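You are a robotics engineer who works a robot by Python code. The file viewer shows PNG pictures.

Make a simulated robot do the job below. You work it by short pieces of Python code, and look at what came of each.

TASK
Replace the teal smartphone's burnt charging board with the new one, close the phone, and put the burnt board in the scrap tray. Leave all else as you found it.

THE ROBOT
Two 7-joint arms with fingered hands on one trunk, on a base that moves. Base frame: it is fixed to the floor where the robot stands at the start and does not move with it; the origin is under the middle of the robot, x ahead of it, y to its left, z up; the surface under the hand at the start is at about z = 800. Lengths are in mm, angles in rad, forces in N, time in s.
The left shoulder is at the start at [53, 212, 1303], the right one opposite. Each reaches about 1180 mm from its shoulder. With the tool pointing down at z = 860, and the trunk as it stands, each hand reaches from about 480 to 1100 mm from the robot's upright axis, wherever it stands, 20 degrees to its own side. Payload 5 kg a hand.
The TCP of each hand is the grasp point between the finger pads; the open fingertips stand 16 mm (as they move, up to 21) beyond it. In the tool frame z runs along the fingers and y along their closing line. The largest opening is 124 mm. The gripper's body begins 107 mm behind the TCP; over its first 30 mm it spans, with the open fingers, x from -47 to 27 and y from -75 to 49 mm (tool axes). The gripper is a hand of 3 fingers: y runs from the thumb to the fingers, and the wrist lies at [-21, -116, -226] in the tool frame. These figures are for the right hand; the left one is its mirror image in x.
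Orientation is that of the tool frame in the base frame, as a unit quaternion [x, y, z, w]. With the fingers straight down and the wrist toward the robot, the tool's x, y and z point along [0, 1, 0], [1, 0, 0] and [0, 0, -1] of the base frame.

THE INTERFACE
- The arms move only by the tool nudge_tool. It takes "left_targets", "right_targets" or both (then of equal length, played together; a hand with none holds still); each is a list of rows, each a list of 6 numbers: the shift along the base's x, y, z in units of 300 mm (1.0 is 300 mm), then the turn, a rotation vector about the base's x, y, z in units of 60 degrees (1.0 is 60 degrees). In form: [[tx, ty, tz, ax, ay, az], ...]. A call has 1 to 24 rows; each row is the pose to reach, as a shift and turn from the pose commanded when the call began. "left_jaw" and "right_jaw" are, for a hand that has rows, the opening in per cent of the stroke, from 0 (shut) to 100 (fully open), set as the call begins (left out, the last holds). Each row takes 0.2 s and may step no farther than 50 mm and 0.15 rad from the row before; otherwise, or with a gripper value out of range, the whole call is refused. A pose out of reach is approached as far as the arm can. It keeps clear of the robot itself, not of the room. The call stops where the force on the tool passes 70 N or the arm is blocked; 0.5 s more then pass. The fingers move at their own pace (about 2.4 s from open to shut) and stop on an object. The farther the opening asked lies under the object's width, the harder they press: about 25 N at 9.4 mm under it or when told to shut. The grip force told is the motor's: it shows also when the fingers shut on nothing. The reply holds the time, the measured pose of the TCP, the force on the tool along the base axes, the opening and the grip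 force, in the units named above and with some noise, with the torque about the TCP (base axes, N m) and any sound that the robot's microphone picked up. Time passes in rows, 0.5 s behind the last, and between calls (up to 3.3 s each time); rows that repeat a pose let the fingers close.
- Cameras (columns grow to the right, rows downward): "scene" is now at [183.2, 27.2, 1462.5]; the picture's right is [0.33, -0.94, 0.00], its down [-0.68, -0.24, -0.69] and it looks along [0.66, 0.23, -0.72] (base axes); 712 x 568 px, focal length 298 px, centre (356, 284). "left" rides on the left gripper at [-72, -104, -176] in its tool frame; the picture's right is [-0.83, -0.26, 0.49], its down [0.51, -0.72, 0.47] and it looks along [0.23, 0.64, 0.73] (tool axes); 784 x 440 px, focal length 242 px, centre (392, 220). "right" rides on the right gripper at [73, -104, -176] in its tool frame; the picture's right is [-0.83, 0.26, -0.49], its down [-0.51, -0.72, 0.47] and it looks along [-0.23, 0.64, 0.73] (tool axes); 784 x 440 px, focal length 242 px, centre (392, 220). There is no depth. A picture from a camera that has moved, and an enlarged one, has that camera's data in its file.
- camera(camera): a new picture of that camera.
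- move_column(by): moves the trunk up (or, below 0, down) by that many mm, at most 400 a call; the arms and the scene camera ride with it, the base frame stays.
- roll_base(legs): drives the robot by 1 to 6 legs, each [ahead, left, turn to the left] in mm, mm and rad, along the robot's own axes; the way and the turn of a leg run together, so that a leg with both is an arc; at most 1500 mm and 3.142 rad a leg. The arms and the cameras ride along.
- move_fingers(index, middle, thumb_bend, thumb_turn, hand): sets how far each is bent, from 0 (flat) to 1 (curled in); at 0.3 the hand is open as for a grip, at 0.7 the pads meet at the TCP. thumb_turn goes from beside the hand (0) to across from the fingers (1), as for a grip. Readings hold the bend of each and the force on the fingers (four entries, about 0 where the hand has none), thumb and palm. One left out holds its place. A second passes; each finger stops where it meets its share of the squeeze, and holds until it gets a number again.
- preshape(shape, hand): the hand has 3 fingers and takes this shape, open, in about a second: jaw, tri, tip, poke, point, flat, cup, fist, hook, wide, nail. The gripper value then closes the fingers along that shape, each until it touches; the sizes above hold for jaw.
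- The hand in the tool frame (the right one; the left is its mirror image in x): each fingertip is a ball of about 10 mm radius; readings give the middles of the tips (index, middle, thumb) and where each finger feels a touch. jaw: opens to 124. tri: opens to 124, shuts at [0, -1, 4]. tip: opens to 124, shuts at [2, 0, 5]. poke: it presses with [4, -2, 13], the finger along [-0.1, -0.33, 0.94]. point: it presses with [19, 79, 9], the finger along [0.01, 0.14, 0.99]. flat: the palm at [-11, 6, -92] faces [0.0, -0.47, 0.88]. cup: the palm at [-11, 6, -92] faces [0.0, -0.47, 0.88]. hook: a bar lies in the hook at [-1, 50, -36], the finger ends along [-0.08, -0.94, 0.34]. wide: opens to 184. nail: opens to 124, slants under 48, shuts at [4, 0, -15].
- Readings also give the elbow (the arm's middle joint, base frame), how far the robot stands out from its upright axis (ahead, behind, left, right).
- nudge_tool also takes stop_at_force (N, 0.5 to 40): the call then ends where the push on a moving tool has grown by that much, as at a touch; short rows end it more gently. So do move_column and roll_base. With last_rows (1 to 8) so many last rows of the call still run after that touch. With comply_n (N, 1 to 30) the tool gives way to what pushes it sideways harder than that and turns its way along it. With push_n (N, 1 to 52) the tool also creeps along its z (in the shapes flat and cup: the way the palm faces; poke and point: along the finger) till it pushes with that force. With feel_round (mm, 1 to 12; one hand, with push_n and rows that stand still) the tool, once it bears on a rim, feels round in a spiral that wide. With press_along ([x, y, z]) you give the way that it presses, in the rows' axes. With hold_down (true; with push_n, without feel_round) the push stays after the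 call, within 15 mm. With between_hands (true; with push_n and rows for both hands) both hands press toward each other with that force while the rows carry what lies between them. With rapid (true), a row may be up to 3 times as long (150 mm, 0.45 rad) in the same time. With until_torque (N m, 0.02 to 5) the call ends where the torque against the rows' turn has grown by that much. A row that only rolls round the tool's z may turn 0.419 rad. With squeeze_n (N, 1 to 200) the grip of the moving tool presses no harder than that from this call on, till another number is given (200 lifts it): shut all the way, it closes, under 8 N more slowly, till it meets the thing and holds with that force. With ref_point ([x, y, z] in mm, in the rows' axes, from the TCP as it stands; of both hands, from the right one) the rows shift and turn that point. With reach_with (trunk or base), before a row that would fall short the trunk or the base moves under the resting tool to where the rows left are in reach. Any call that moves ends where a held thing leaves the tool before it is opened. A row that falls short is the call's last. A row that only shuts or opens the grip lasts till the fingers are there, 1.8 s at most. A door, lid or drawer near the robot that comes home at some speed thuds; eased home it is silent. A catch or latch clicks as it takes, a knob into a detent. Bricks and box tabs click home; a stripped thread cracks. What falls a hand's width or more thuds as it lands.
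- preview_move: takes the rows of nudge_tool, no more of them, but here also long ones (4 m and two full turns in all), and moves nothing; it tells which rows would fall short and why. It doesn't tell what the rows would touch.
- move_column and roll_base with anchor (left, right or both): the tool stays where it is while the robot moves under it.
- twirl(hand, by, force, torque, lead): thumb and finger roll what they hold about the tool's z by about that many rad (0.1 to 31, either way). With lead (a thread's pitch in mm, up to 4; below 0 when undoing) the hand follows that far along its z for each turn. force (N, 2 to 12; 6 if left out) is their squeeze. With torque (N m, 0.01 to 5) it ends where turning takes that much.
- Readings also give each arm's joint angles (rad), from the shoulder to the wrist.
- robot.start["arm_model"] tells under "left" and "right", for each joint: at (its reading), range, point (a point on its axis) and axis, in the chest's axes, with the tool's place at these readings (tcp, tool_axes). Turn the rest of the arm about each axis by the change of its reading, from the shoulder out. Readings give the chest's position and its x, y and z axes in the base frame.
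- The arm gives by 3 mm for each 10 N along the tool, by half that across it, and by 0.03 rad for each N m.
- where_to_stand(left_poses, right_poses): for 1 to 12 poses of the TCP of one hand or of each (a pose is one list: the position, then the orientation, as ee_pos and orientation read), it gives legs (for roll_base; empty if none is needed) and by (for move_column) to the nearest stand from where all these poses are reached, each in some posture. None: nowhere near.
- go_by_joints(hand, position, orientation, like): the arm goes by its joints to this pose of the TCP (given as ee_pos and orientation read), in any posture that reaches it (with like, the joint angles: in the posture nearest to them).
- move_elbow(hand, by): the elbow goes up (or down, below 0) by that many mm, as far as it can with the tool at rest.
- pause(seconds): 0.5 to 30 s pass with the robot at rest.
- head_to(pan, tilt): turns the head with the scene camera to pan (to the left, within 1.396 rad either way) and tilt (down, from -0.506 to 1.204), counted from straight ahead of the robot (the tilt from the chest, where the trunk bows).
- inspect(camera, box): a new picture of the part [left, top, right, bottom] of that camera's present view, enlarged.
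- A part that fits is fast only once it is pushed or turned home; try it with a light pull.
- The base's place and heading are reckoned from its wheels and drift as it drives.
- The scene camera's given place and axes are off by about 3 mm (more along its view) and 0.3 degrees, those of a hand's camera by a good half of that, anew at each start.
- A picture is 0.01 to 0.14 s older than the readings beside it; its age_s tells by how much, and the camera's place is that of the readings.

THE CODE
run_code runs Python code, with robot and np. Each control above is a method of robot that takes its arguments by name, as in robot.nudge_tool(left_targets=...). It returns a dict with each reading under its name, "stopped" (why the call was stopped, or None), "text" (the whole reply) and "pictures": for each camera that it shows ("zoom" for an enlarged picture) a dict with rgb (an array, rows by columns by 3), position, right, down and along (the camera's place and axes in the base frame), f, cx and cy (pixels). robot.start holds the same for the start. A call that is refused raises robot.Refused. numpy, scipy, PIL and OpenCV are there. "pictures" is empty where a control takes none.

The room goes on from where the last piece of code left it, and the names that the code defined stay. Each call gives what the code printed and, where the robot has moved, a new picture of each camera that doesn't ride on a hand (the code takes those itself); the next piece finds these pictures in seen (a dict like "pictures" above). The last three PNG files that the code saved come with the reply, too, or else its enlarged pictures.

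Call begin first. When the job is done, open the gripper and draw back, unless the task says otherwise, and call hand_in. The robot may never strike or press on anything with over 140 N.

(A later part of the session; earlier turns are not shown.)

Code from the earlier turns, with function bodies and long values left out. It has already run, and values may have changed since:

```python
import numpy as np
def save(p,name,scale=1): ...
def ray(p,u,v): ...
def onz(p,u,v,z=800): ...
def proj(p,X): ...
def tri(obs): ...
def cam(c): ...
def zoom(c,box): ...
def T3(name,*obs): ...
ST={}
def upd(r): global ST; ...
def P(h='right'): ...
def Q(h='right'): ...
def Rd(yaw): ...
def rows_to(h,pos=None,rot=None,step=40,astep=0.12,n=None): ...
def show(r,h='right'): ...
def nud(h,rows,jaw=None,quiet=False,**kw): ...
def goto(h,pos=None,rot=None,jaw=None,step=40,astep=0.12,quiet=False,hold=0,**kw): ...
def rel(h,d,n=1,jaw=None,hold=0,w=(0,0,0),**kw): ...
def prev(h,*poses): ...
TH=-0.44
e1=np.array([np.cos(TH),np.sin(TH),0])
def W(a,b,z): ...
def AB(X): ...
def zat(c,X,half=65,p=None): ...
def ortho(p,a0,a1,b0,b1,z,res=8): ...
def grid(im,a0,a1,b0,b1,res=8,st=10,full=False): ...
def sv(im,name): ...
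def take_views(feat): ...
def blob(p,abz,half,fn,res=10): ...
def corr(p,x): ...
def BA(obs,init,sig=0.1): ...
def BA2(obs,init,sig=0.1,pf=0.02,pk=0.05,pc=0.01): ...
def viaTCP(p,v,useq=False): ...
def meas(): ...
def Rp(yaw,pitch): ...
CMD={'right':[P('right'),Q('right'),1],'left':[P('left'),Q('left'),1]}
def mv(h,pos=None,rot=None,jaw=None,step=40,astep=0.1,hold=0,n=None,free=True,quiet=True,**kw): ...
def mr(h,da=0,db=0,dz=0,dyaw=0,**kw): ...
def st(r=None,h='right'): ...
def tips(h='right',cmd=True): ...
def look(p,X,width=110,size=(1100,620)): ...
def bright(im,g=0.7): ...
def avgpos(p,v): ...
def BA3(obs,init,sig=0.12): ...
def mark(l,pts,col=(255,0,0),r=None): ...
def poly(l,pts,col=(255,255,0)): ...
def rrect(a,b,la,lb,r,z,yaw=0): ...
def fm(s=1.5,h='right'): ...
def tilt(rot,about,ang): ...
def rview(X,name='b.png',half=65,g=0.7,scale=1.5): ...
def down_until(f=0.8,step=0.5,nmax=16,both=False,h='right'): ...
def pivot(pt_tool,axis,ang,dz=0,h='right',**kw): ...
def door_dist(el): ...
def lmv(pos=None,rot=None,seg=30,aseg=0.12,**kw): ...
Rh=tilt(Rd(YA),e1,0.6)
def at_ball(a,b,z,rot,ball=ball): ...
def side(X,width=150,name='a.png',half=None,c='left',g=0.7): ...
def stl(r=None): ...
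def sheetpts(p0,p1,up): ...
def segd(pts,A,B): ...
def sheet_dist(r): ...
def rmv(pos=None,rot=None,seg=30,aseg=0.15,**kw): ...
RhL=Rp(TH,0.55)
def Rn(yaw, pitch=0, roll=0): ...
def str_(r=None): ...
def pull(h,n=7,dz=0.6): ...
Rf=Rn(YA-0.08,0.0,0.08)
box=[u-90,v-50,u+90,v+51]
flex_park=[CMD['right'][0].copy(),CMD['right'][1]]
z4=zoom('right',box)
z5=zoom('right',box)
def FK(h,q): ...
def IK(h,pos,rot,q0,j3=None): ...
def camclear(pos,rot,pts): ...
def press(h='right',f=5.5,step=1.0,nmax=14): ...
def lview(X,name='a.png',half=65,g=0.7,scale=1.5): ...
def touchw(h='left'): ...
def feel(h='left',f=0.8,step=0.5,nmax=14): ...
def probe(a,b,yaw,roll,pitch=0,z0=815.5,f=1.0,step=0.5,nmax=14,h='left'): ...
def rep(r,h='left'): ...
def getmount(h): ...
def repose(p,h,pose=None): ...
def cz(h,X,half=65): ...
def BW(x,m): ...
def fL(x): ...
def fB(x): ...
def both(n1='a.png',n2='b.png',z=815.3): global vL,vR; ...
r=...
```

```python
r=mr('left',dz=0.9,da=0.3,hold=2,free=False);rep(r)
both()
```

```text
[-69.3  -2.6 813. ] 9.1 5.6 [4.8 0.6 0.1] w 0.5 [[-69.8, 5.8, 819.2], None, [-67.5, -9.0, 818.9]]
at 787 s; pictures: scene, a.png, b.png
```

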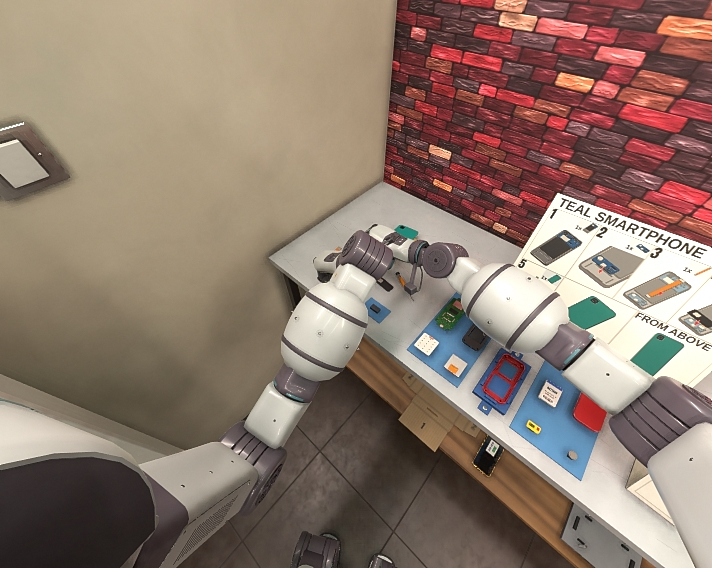

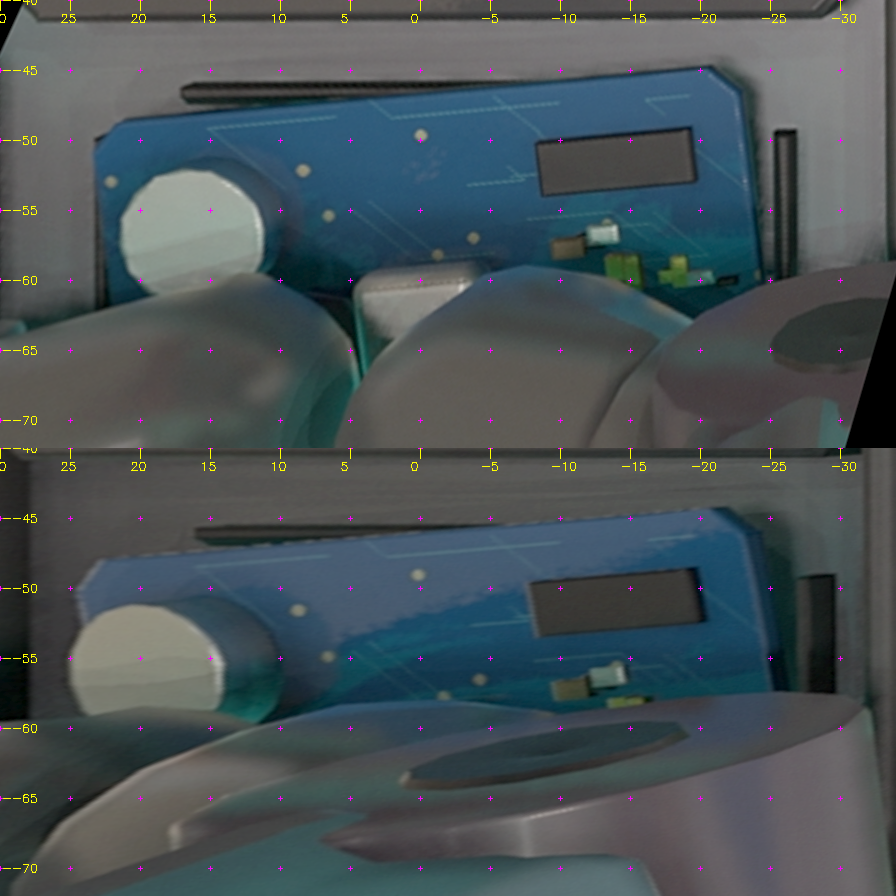

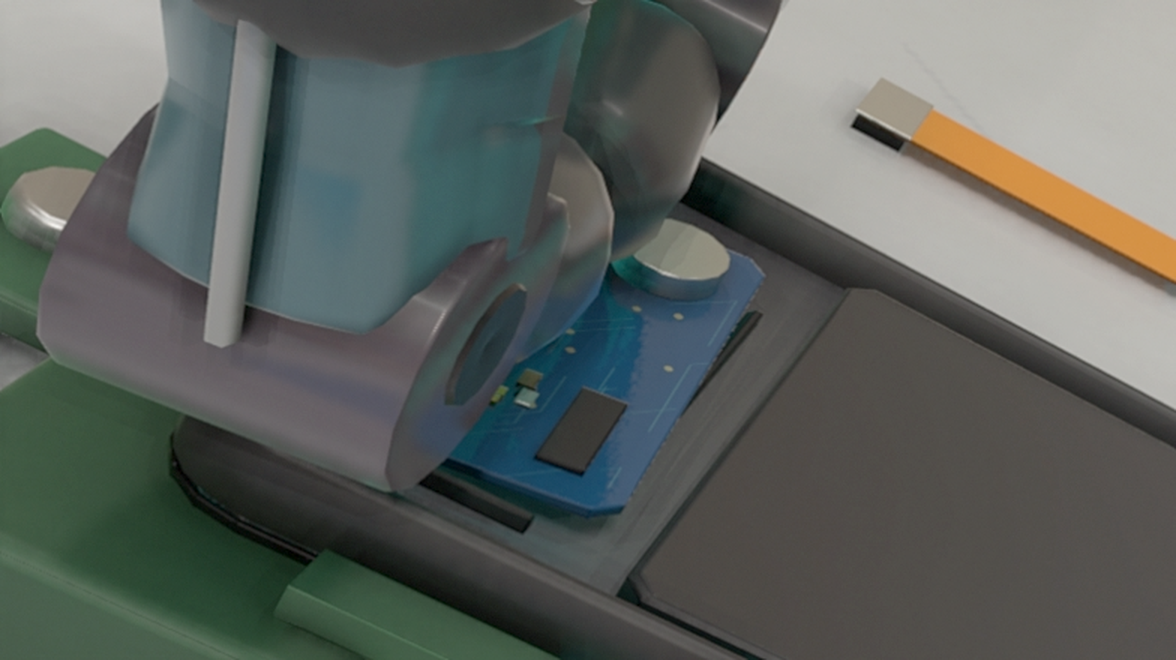

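```python
r=mr('left',da=1.1,hold=2,free=False);rep(r)
r=mr('left',dz=-0.9,hold=2,free=False);rep(r)
r=mv('left',jaw=5,hold=4,free=False);rep(r)
both('c.png','b.png')
r=mr('left',dz=3,da=0.3,hold=1,free=False);rep(r)
r=mr('left',dz=12,step=4,hold=1,free=False);rep(r)
r=mr('left',da=-25,dz=8,hold=1,free=False);rep(r)
vL=cz('left',W(-56,-5,816));vR=cz('right',W(-56,-5,818))
sv(np.vstack([grid(bright(ortho(v,-75,-40,-34,30,815.3,14),.7),-75,-40,-34,30,14,5) for v in (vL,vR)]),'a.png');save(dict(rgb=bright(vR['rgb'],.7)),'b.png',1.5)
```

```text
[-68.2  -2.6 813. ] 3.8 3.5 [ 1.1  0.  -0.5] w 0.0 [[-66.5, 1.6, 818.3], None, [-65.0, -7.9, 819.4]]
[-68.2  -2.6 812.1] 3.8 5.1 [-0.  -0.2  0.8] w 0.0 [[-64.8, 0.6, 817.7], None, [-64.4, -8.9, 817.9]]
[-68.2  -2.6 812.1] 0.2 0.1 [ 0.5 -0.   0.4] w 6.1 []
[-67.9  -2.6 815.1] 0.0 0.0 [ 0.8 -0.4  0.1] w 6.2 []
[-67.9  -2.6 827.1] 0.1 0.0 [ 0.1 -0.6  0.5] w 6.1 []
[-92.9  -2.6 835.1] 0.0 0.0 [ 0.1 -0.  -0.2] w 6.1 []
at 793 s; pictures: scene, c.png, a.png, b.png
```

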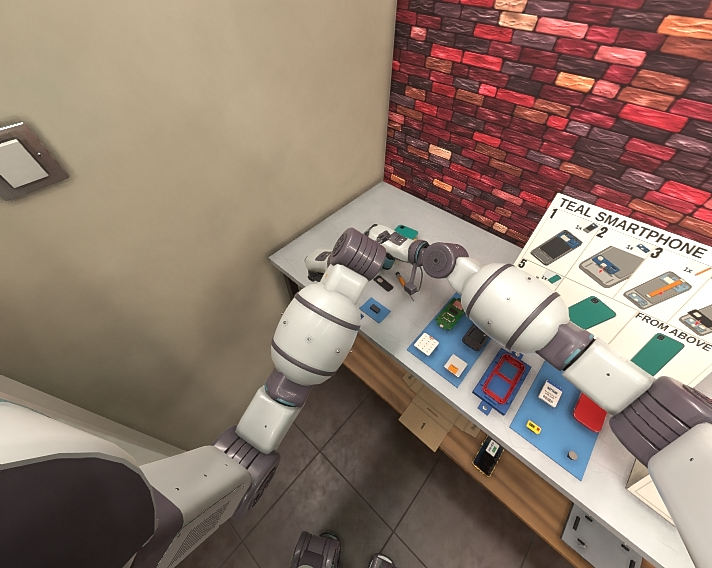

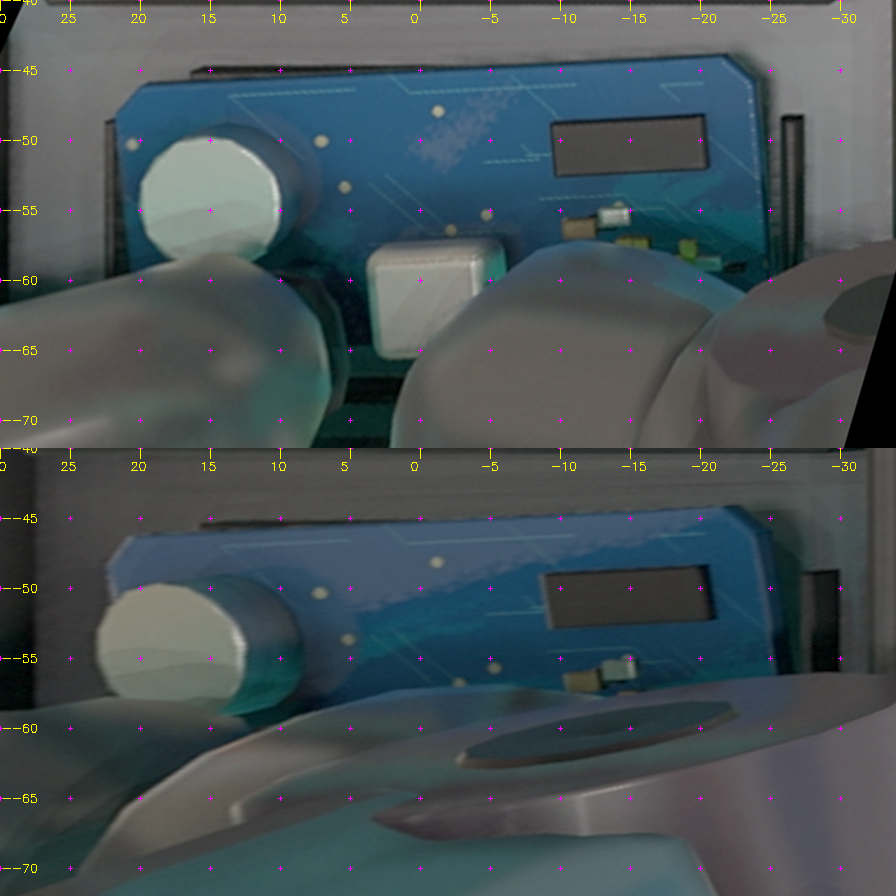

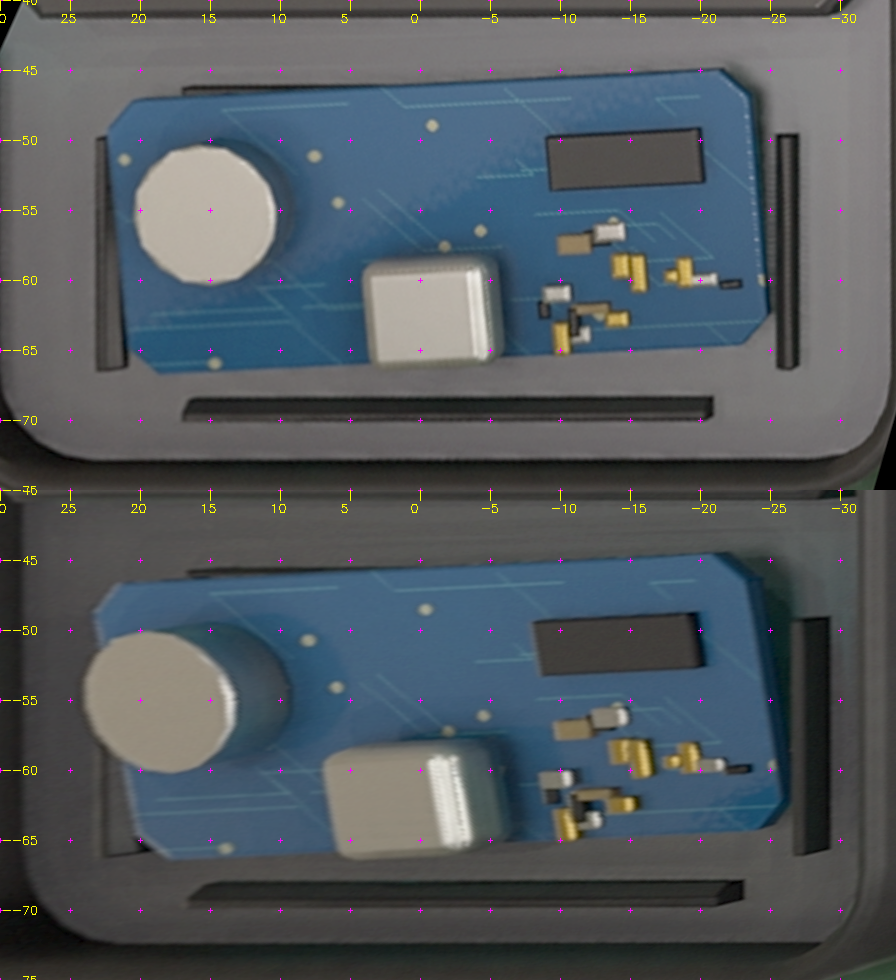

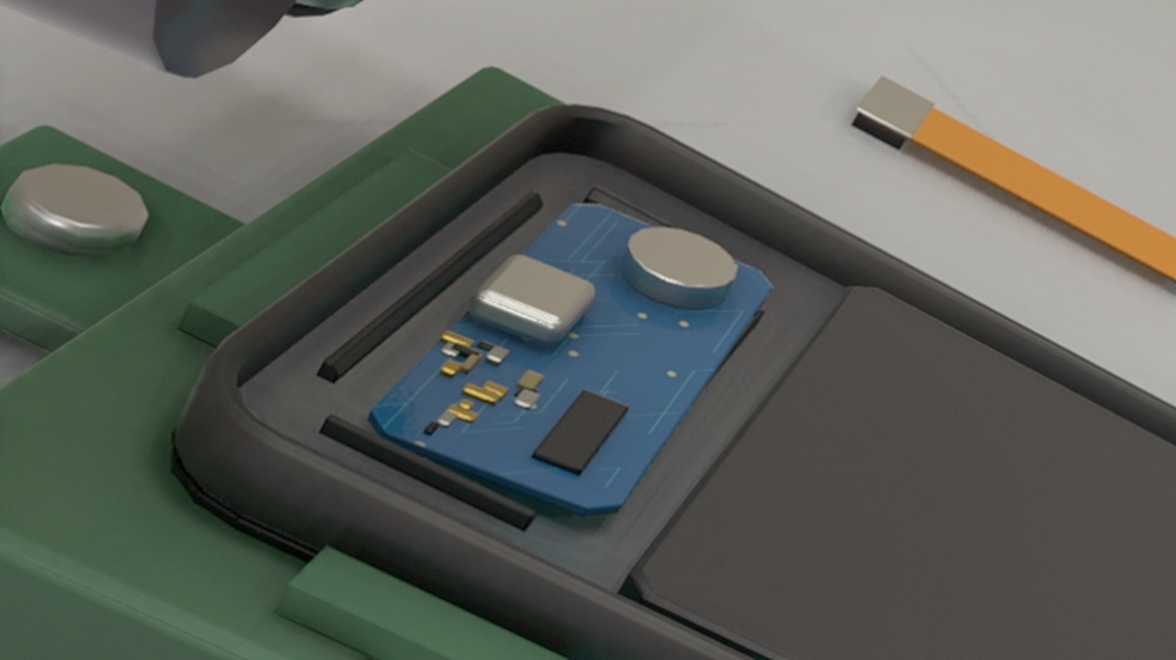

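```python
r=lmv(W(-175,10,880));print(r['left_joint angles'])
r=rmv(at_ball(-48,-6,850,Rh),Rh)
ballR=np.array(ST['right_fingertips'][0]);print(ballR)
r=mv('right',at_ball(-48,-6,829,Rh,ballR),Rh,step=7,hold=1);str_()
vR=cz('right',W(-56,-5,818));save(dict(rgb=bright(vR['rgb'],.7)),'b.png',1.5);save(cam('left'),'c.png')
```

```text
elbow [-538.733 -210.077  833.8  ] 287
[0.48, 0.061, -0.112, 2.204, -0.604, -2.014, 1.049]
R elbow [ -83.031 -669.76   971.   ] sheet 109
[3.9 1.4 4.3]
cmd [-44.111  -9.525 831.837] meas [-44.228  -8.885 832.7  ] F [-0.6, -0.3, -1.2] T [0.02, -0.02, -0.01] w 0.1 g 0.3 ff [0.1, 0.0, 0.1, 0.0, 0.0, 0.0] tips [3.9, 1.4, 4.3] [8.3, -4.6, -50.5]
     touch None L 0.0
at 800 s; pictures: scene, b.png, c.png
```

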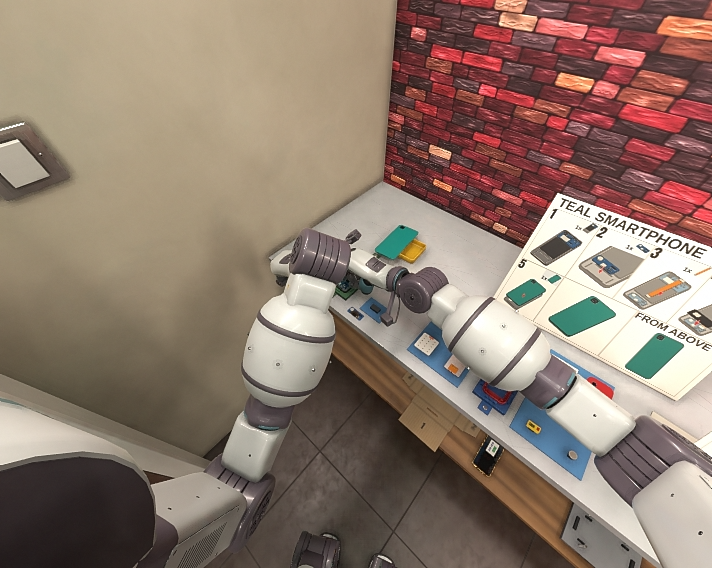

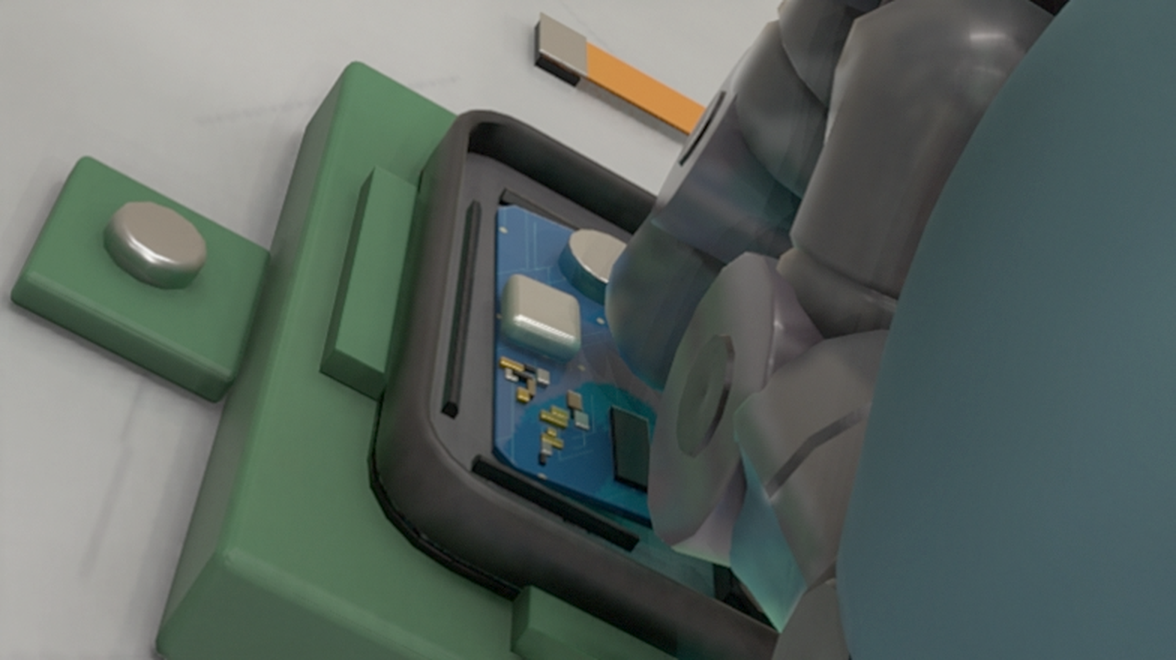

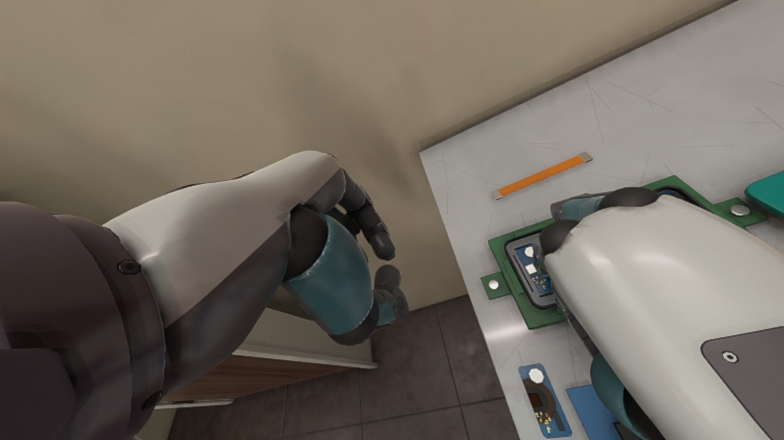

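```python
mr('right',da=-1,db=0,free=False)
r=feel('right',0.5,0.5,14)
r=mr('right',dz=0.9,hold=2,free=False);rep(r,'right')
for i in range(6):
    r=mr('right',da=-0.8,hold=2,free=False);rep(r,'right')
    if r['right_finger forces'][0]>1.5: break
vR=cz('right',W(-56,-5,818));save(dict(rgb=bright(vR['rgb'],.7)),'b.png',1.5)
vL=cz('left',W(-56,-5,816));sv(grid(bright(ortho(vL,-75,-40,-34,30,815.3,14),.7),-75,-40,-34,30,14,5),'a.png')
```

```text
[-45.11  -9.53 831.34] 0.0 0.0 [ 0.  -0.2  0.1] []
[-45.11  -9.53 830.84] 0.0 0.1 [-0.  -0.3  0.4] []
[-45.11  -9.53 830.34] 0.0 0.0 [ 0.1 -0.2  0.3] []
[-45.11  -9.53 829.84] 0.1 0.1 [ 0.  -0.2 -0.2] []
[-45.11  -9.53 829.34] 0.2 0.0 [-0.2 -0.1  0.1] []
[-45.11  -9.53 828.84] 1.1 0.0 [0.4 0.3 0.8] [[-51.4, -5.6, 818.1], None, None]
[-45.11  -9.53 829.74] 0.1 0.1 [-0.1 -0.1 -0.1] w 0.1 []
[-45.91  -9.53 829.74] 0.0 0.0 [0.2 0.6 0.3] w 0.1 []
[-46.71  -9.53 829.74] 0.0 0.1 [ 0.2 -0.2  0.4] w 0.1 []
[-47.51  -9.53 829.74] 0.1 0.0 [ 0.  -0.  -0.2] w 0.1 []
[-48.31  -9.53 829.74] 0.0 0.0 [ 0.2 -0.3  0. ] w 0.1 []
[-49.11  -9.53 829.74] 0.0 0.0 [-0.4 -0.5 -0.2] w 0.1 []
[-49.91  -9.53 829.74] 0.4 0.1 [0.3 0.1 0.3] w 0.1 [[-58.4, -6.3, 819.6], None, None]
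at 810 s; pictures: scene, b.png, a.png
```

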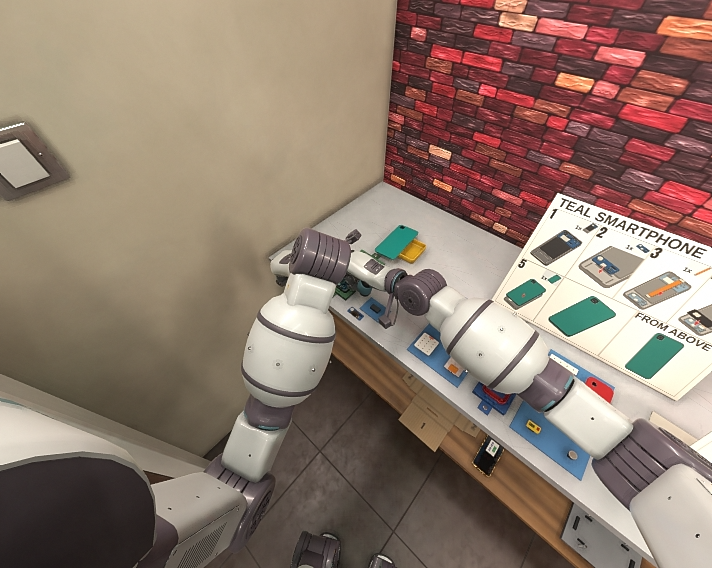

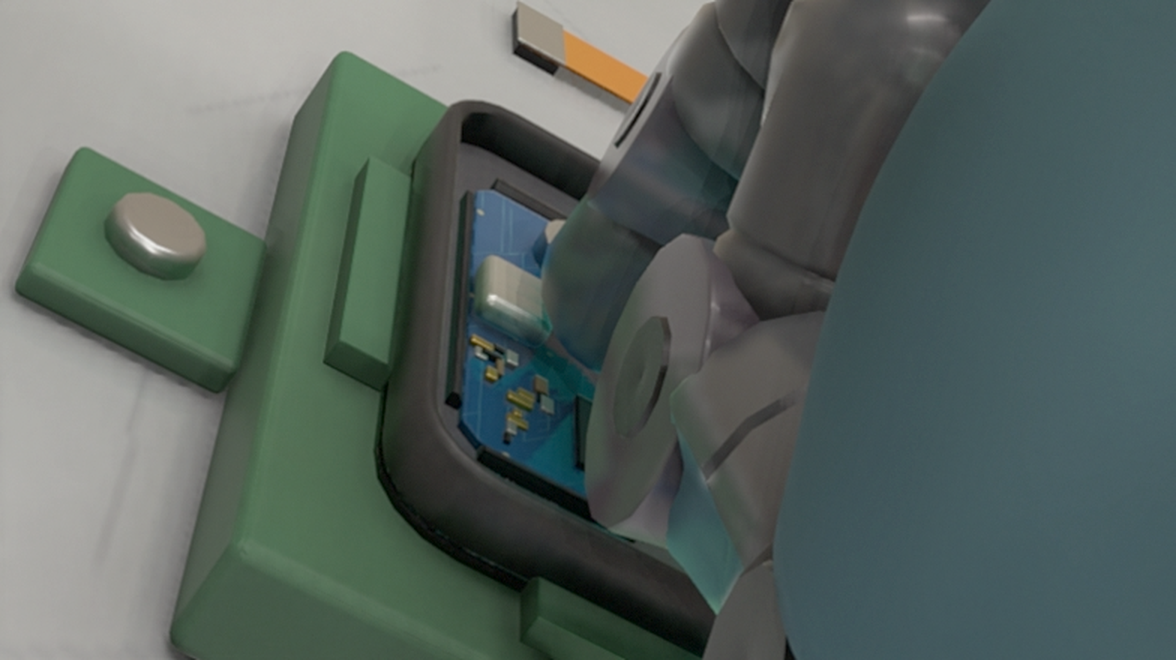

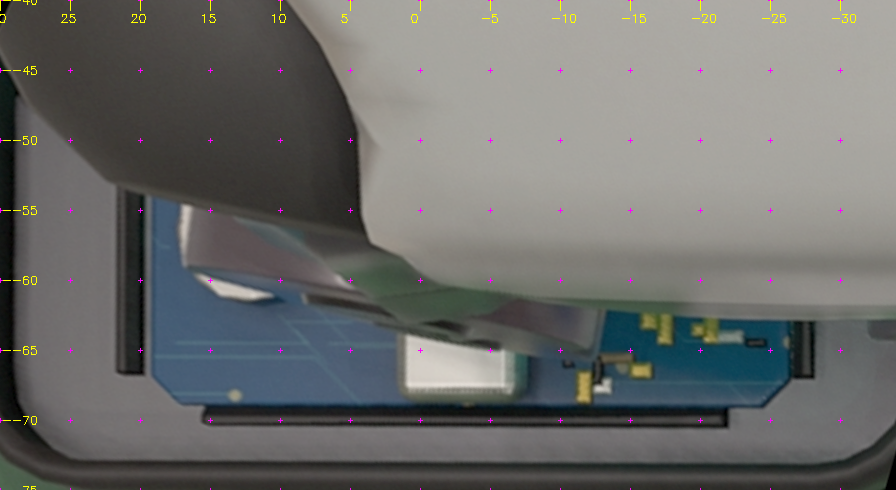

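```python
r=mr('right',da=3.0,dz=0.5,hold=1,free=False)
for i in range(10):
    r=mr('right',dz=-0.6,hold=2,free=False);rep(r,'right')
    if r['right_finger forces'][0]>3.5: break
r=mr('right',dz=12,step=4,free=False)
r=rmv(W(0,-6,850),Rh)
vR=cz('right',W(-56,-5,818));save(dict(rgb=bright(vR['rgb'],.7)),'b.png',1.5)
vL=cz('left',W(-56,-5,816));sv(np.vstack([grid(bright(ortho(v,-75,-40,-34,30,815.3,14),.7),-75,-40,-34,30,14,5) for v in (vL,vR)]),'a.png')
```

```text
[-46.91  -9.53 829.64] 0.0 0.0 [ 0.6 -0.1 -0.4] w 0.1 []
[-46.91  -9.53 829.04] 0.1 0.0 [-0.3 -0.1  0.5] w 0.1 []
[-46.91  -9.53 828.44] 0.1 0.1 [ 0.  -0.1 -0.5] w 0.1 []
[-46.91  -9.53 827.84] 0.3 0.1 [-0.  -0.1  0.4] w 0.1 []
[-46.91  -9.53 827.24] 0.3 0.0 [0.2 0.1 0.5] w 0.1 []
[-46.91  -9.53 826.64] 1.1 0.0 [0.3 0.3 0.8] w 0.1 [[-51.5, -5.2, 815.5], None, None]
[-46.91  -9.53 826.04] 1.6 0.0 [-0.  -0.5  1.2] w 0.1 [[-52.4, -5.4, 815.7], None, None]
[-46.91  -9.53 825.44] 4.6 0.0 [0.3 0.4 3.2] w 0.1 [[-48.6, -5.3, 815.7], None, None]
R elbow [ -50.836 -666.54  1004.6  ] sheet 109
at 821 s; pictures: scene, b.png, a.png
```

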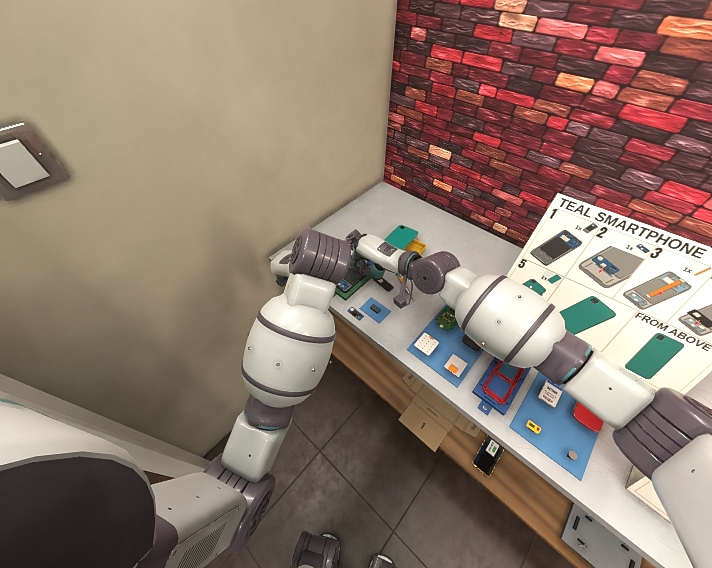

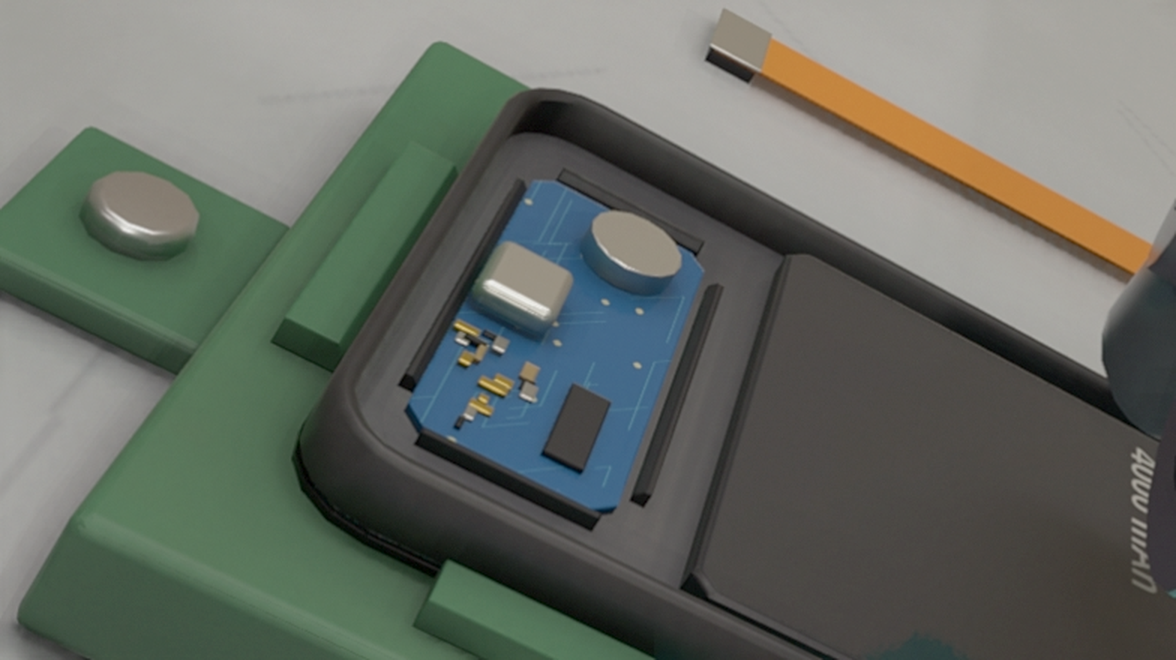

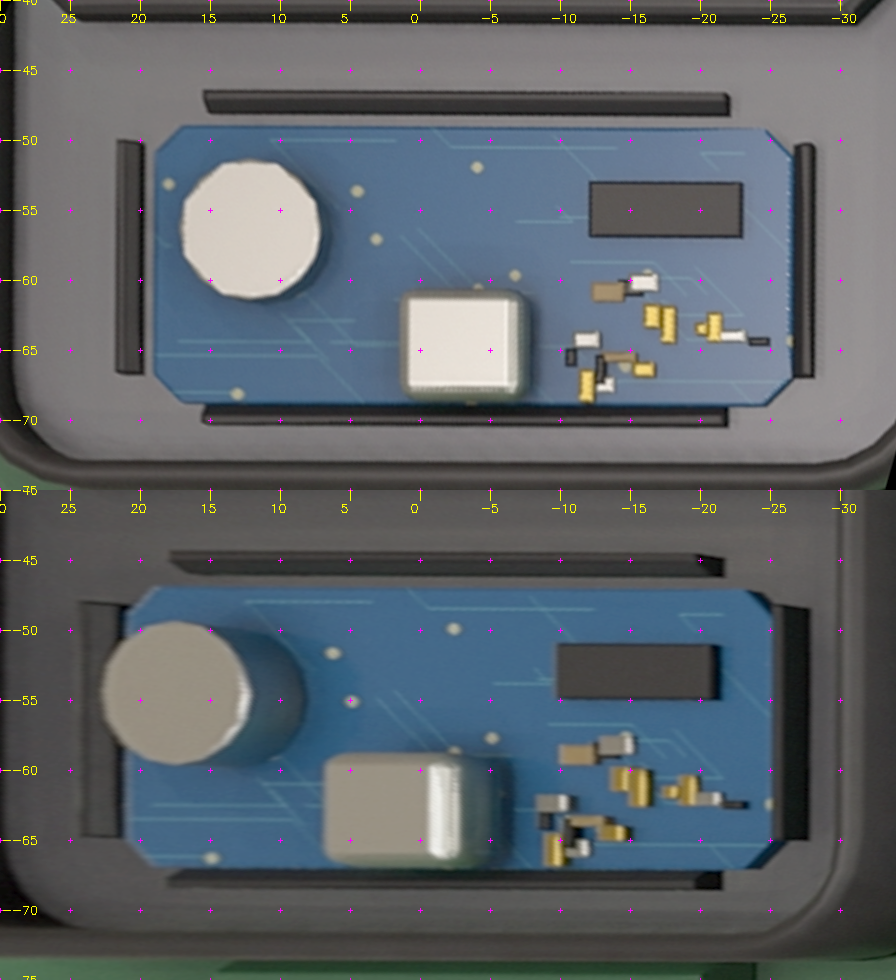

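```python
r=rmv(W(50,-10,885),Rf)
r=lmv(W(-150,10,890),Rd(TH+0.6));r=lmv(W(-140,30,905),Rp(TH,0.3));r=lmv(W(-130,40,905),RhL);print(r['left_joint angles'])
r=upd(robot.preshape(shape='poke',hand='left'))
r=upd(robot.preshape(shape='nail',hand='right'))
r=mv('right',jaw=11,hold=12,free=False);str_()
vS=cz('right',W(0,-16,816),110);vS1=cz('right',W(-53,-16,816));
r=rmv(W(51.4,105,860),flex_park[1]);r=mv('right',flex_park[0]+[0,0,4],flex_park[1],step=10,hold=2);str_()
z6=zoom('right',box)
sv(np.vstack([bright(z5['rgb'],.7),bright(z6['rgb'],.7)]),'a.png')
sv(grid(bright(ortho(vS,-75,70,-36,32,815.3,7),.7),-75,70,-36,32,7,10),'b.png')
```

```text
R elbow [  -1.476 -561.733 1096.5  ] sheet 115
tuck 135 -> [-592.194 -132.676  843.3  ]
elbow [-592.194 -132.676  843.3  ] 196
tuck 136 -> [-634.782 -142.226  841.   ]
elbow [-634.782 -142.226  841.   ] 198
elbow [-664.578 -172.611  837.7  ] 228
[0.267, 0.209, 0.326, 2.161, 0.911, -1.1, -0.581]
cmd [ 50.081 -10.077 885.008] meas [ 50.767  -9.7   884.8  ] F [0.05, 0.03, 0.02] T [-0.01, -0.01, 0.01] w 13.7 g 0.0 ff [0.0, 0.1, 0.1, 0.0, 0.0, 0.1] tips [4.2, 16.9, -13.7] [2.4, -17.7, -16.8]
     touch None L 0.1
R elbow [ -44.618 -437.694 1102.   ] sheet 212
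cmd [ 51.461 104.938 800.712] meas [ 51.926 103.583 798.3  ] F [0.28, 0.16, -0.79] T [0.02, 0.02, -0.01] w 13.7 g 0.0 ff [0.0, 0.1, 0.0, 0.0, 0.1, 0.0] tips [4.2, 16.9, -13.7] [2.4, -17.7, -16.8]
     touch None L 0.0
at 857 s; pictures: scene, a.png, b.png
```

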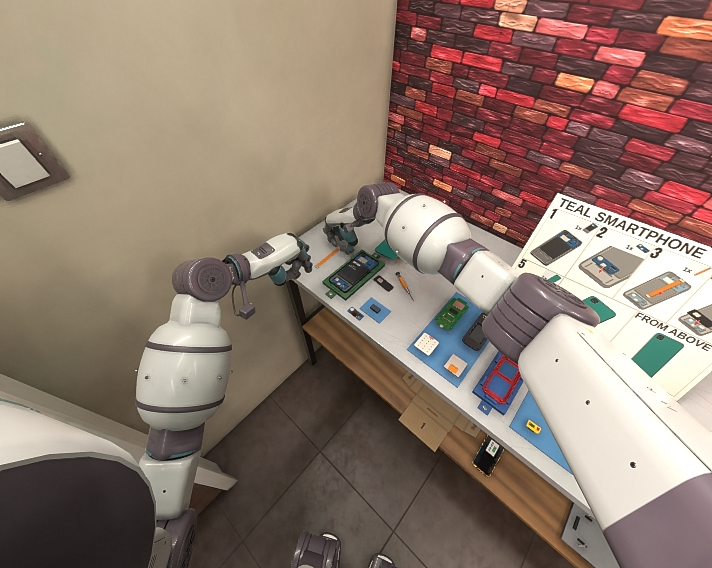

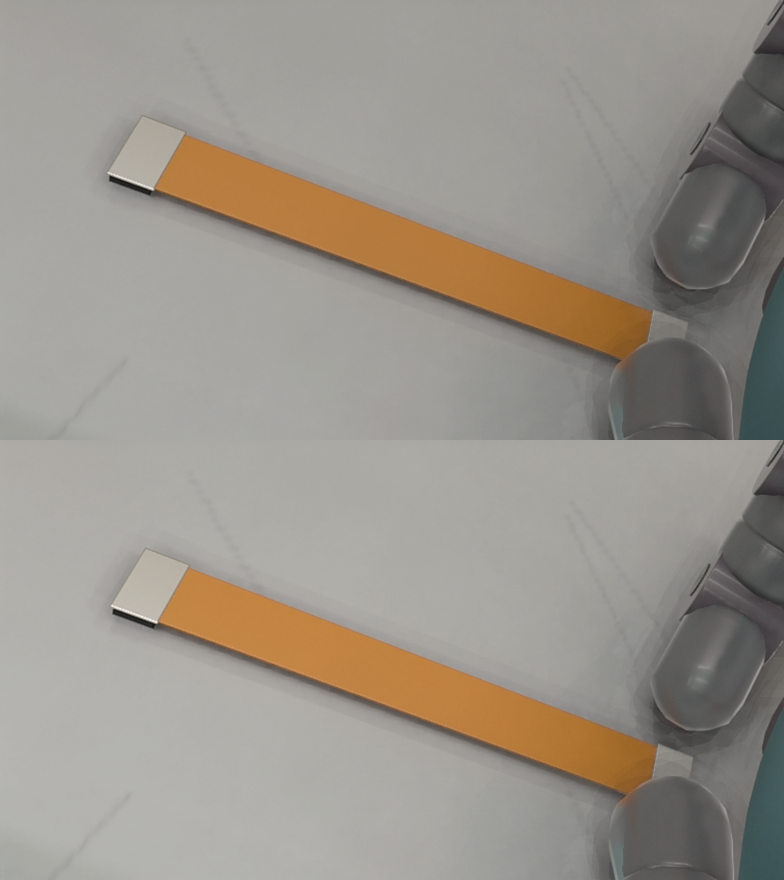

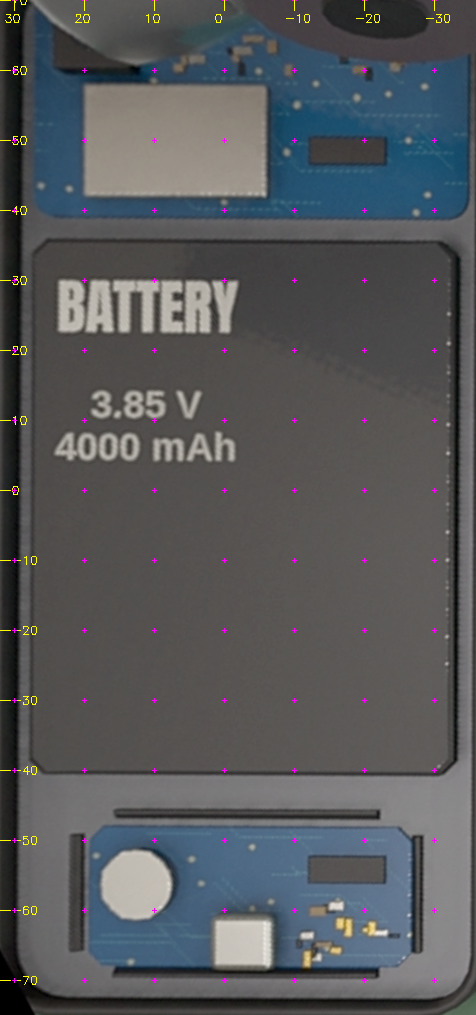

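```python
mr('right',dz=-3,free=False)
r=feel('right',0.6,0.5,14)
zb=CMD['right'][0][2]
r=mr('right',dz=3.4,hold=2,free=False);str_()
z6=zoom('right',box)
sv(np.vstack([bright(z4['rgb'],.7),bright(z6['rgb'],.7)]),'a.png')
```

```text
[ 51.46 104.94 797.21] 0.0 0.0 [0.4 0.3 0. ] []
[ 51.46 104.94 796.71] 0.0 0.1 [-0.1  0.1  0.1] []
[ 51.46 104.94 796.21] 0.0 0.1 [ 0.3 -0.  -0.1] []
[ 51.46 104.94 795.71] 0.0 0.1 [-0.3 -0.5 -0.2] []
[ 51.46 104.94 795.21] 0.0 0.0 [ 0.2 -0.3  0.4] []
[ 51.46 104.94 794.71] 0.0 0.0 [-0.3  0.3 -0.2] []
[ 51.46 104.94 794.21] 2.1 0.1 [-0.2  0.6  1.6] [[44.4, 118.4, 799.9], None, None]
cmd [ 51.461 104.938 797.612] meas [ 51.622 105.872 796.5  ] F [-0.18, 0.07, 0.14] T [-0.01, 0.01, -0.04] w 14.1 g 0.2 ff [0.0, 0.1, 0.1, 0.1, 0.0, 0.0] tips [4.2, 16.9, -13.7] [2.4, -17.7, -16.8]
     touch None L 0.0
at 863 s; pictures: scene, a.png
```

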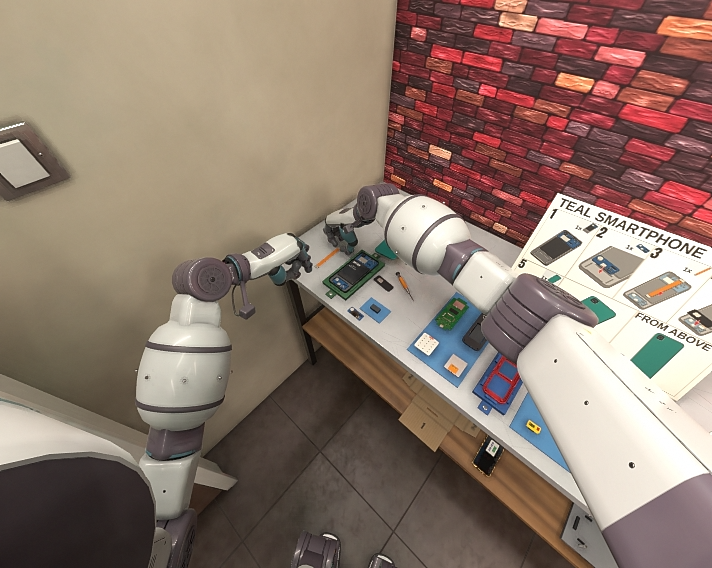

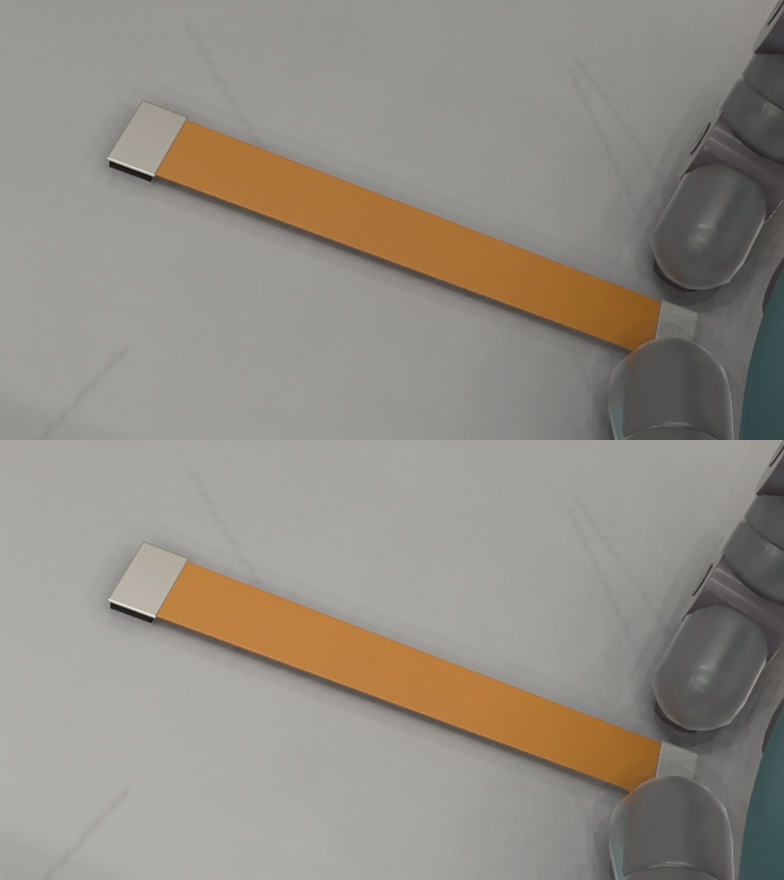

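```python
r=mr('right',db=1.2,da=0.6,hold=1,free=False)
r=mv('right',jaw=0,hold=9,free=False,squeeze_n=8);str_()
z7=zoom('right',box);F_grip=[CMD['right'][0].copy(),CMD['right'][1]]
r=mr('right',dz=8,step=1.5,hold=1,free=False);str_()
z8=zoom('right',box)
sv(np.vstack([bright(z7['rgb'],.7),bright(z8['rgb'],.7)]),'a.png')
```

```text
cmd [ 52.061 106.138 797.612] meas [ 50.749 104.908 796.7  ] F [-0.09, -0.15, 0.23] T [-0.01, 0.0, 0.01] w 5.1 g 8.2 ff [7.1, 0.0, 0.0, 0.0, 6.7, 0.1] tips [6.2, 11.9, -14.0] [2.8, -15.0, -16.0]
     touch [[0.0, 5.6, -5.6], None, [-1.0, -8.4, -5.8]] L 0.1
cmd [ 52.061 106.138 805.612] meas [ 53.65  106.495 804.8  ] F [-0.8, -0.2, -1.1] T [0.01, 0.02, 0.02] w 4.7 g 8.1 ff [6.8, 0.1, 0.0, 0.1, 6.7, 0.0] tips [6.2, 11.9, -14.0] [2.8, -15.0, -16.0]
     touch [[0.6, 4.8, -6.4], None, [-1.2, -8.1, -6.2]] L 0.0
at 868 s; pictures: scene, a.png
```

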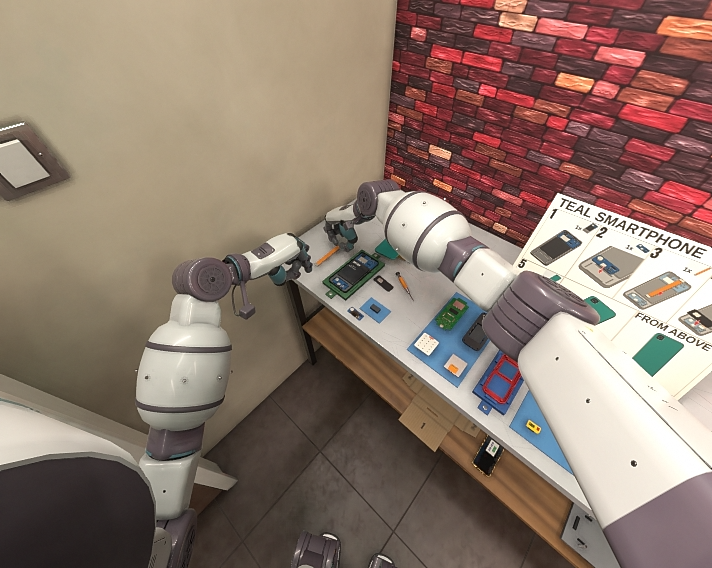

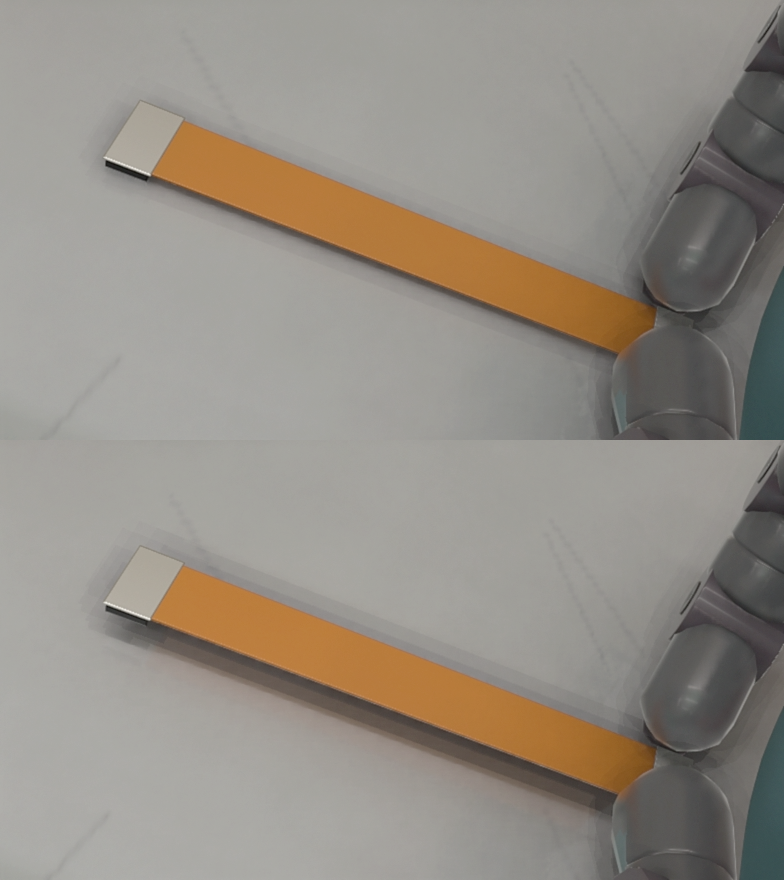

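```python
r=mv('right',W(52,106,838),step=4,hold=1)
r=mv('right',W(51.5,-16.5,836),step=7,hold=1);str_()
r=mv('right',W(51.5,-16.5,824),step=3,hold=1);str_()
r=lmv(W(-60,35,870));r=lmv(W(-40,35,845));
z9=zoom('right',box)
sv(np.vstack([bright(z8['rgb'],.7),bright(z9['rgb'],.7)]),'a.png')
side(W(-5,-16,825),130,name='b.png',c='left');save(cam('left'),'c.png')
```

```text
cmd [ 51.475 -16.549 836.015] meas [ 51.173 -17.136 836.2  ] F [0.7, 0.1, -0.1] T [0.0, 0.0, -0.01] w 4.7 g 7.5 ff [7.4, 0.1, 0.0, 0.0, 7.4, 0.0] tips [6.2, 11.9, -14.0] [2.8, -15.0, -16.0]
     touch [[0.0, 5.4, -5.9], None, [-0.1, -7.6, -6.6]] L 0.0
cmd [ 51.402 -16.447 824.038] meas [ 50.22  -15.816 824.5  ] F [-0.2, 0.1, 0.2] T [0.02, 0.03, 0.02] w 4.7 g 8.1 ff [7.5, 0.1, 0.0, 0.1, 7.4, 0.0] tips [6.2, 11.9, -14.0] [2.8, -15.0, -16.0]
     touch [[-0.5, 4.5, -6.4], None, [0.8, -8.1, -6.3]] L 0.0
elbow [-629.16  -156.047  839.7  ] 212
elbow [-623.199 -151.804  840.   ] 209
at 880 s; pictures: scene, a.png, b.png, c.png
```

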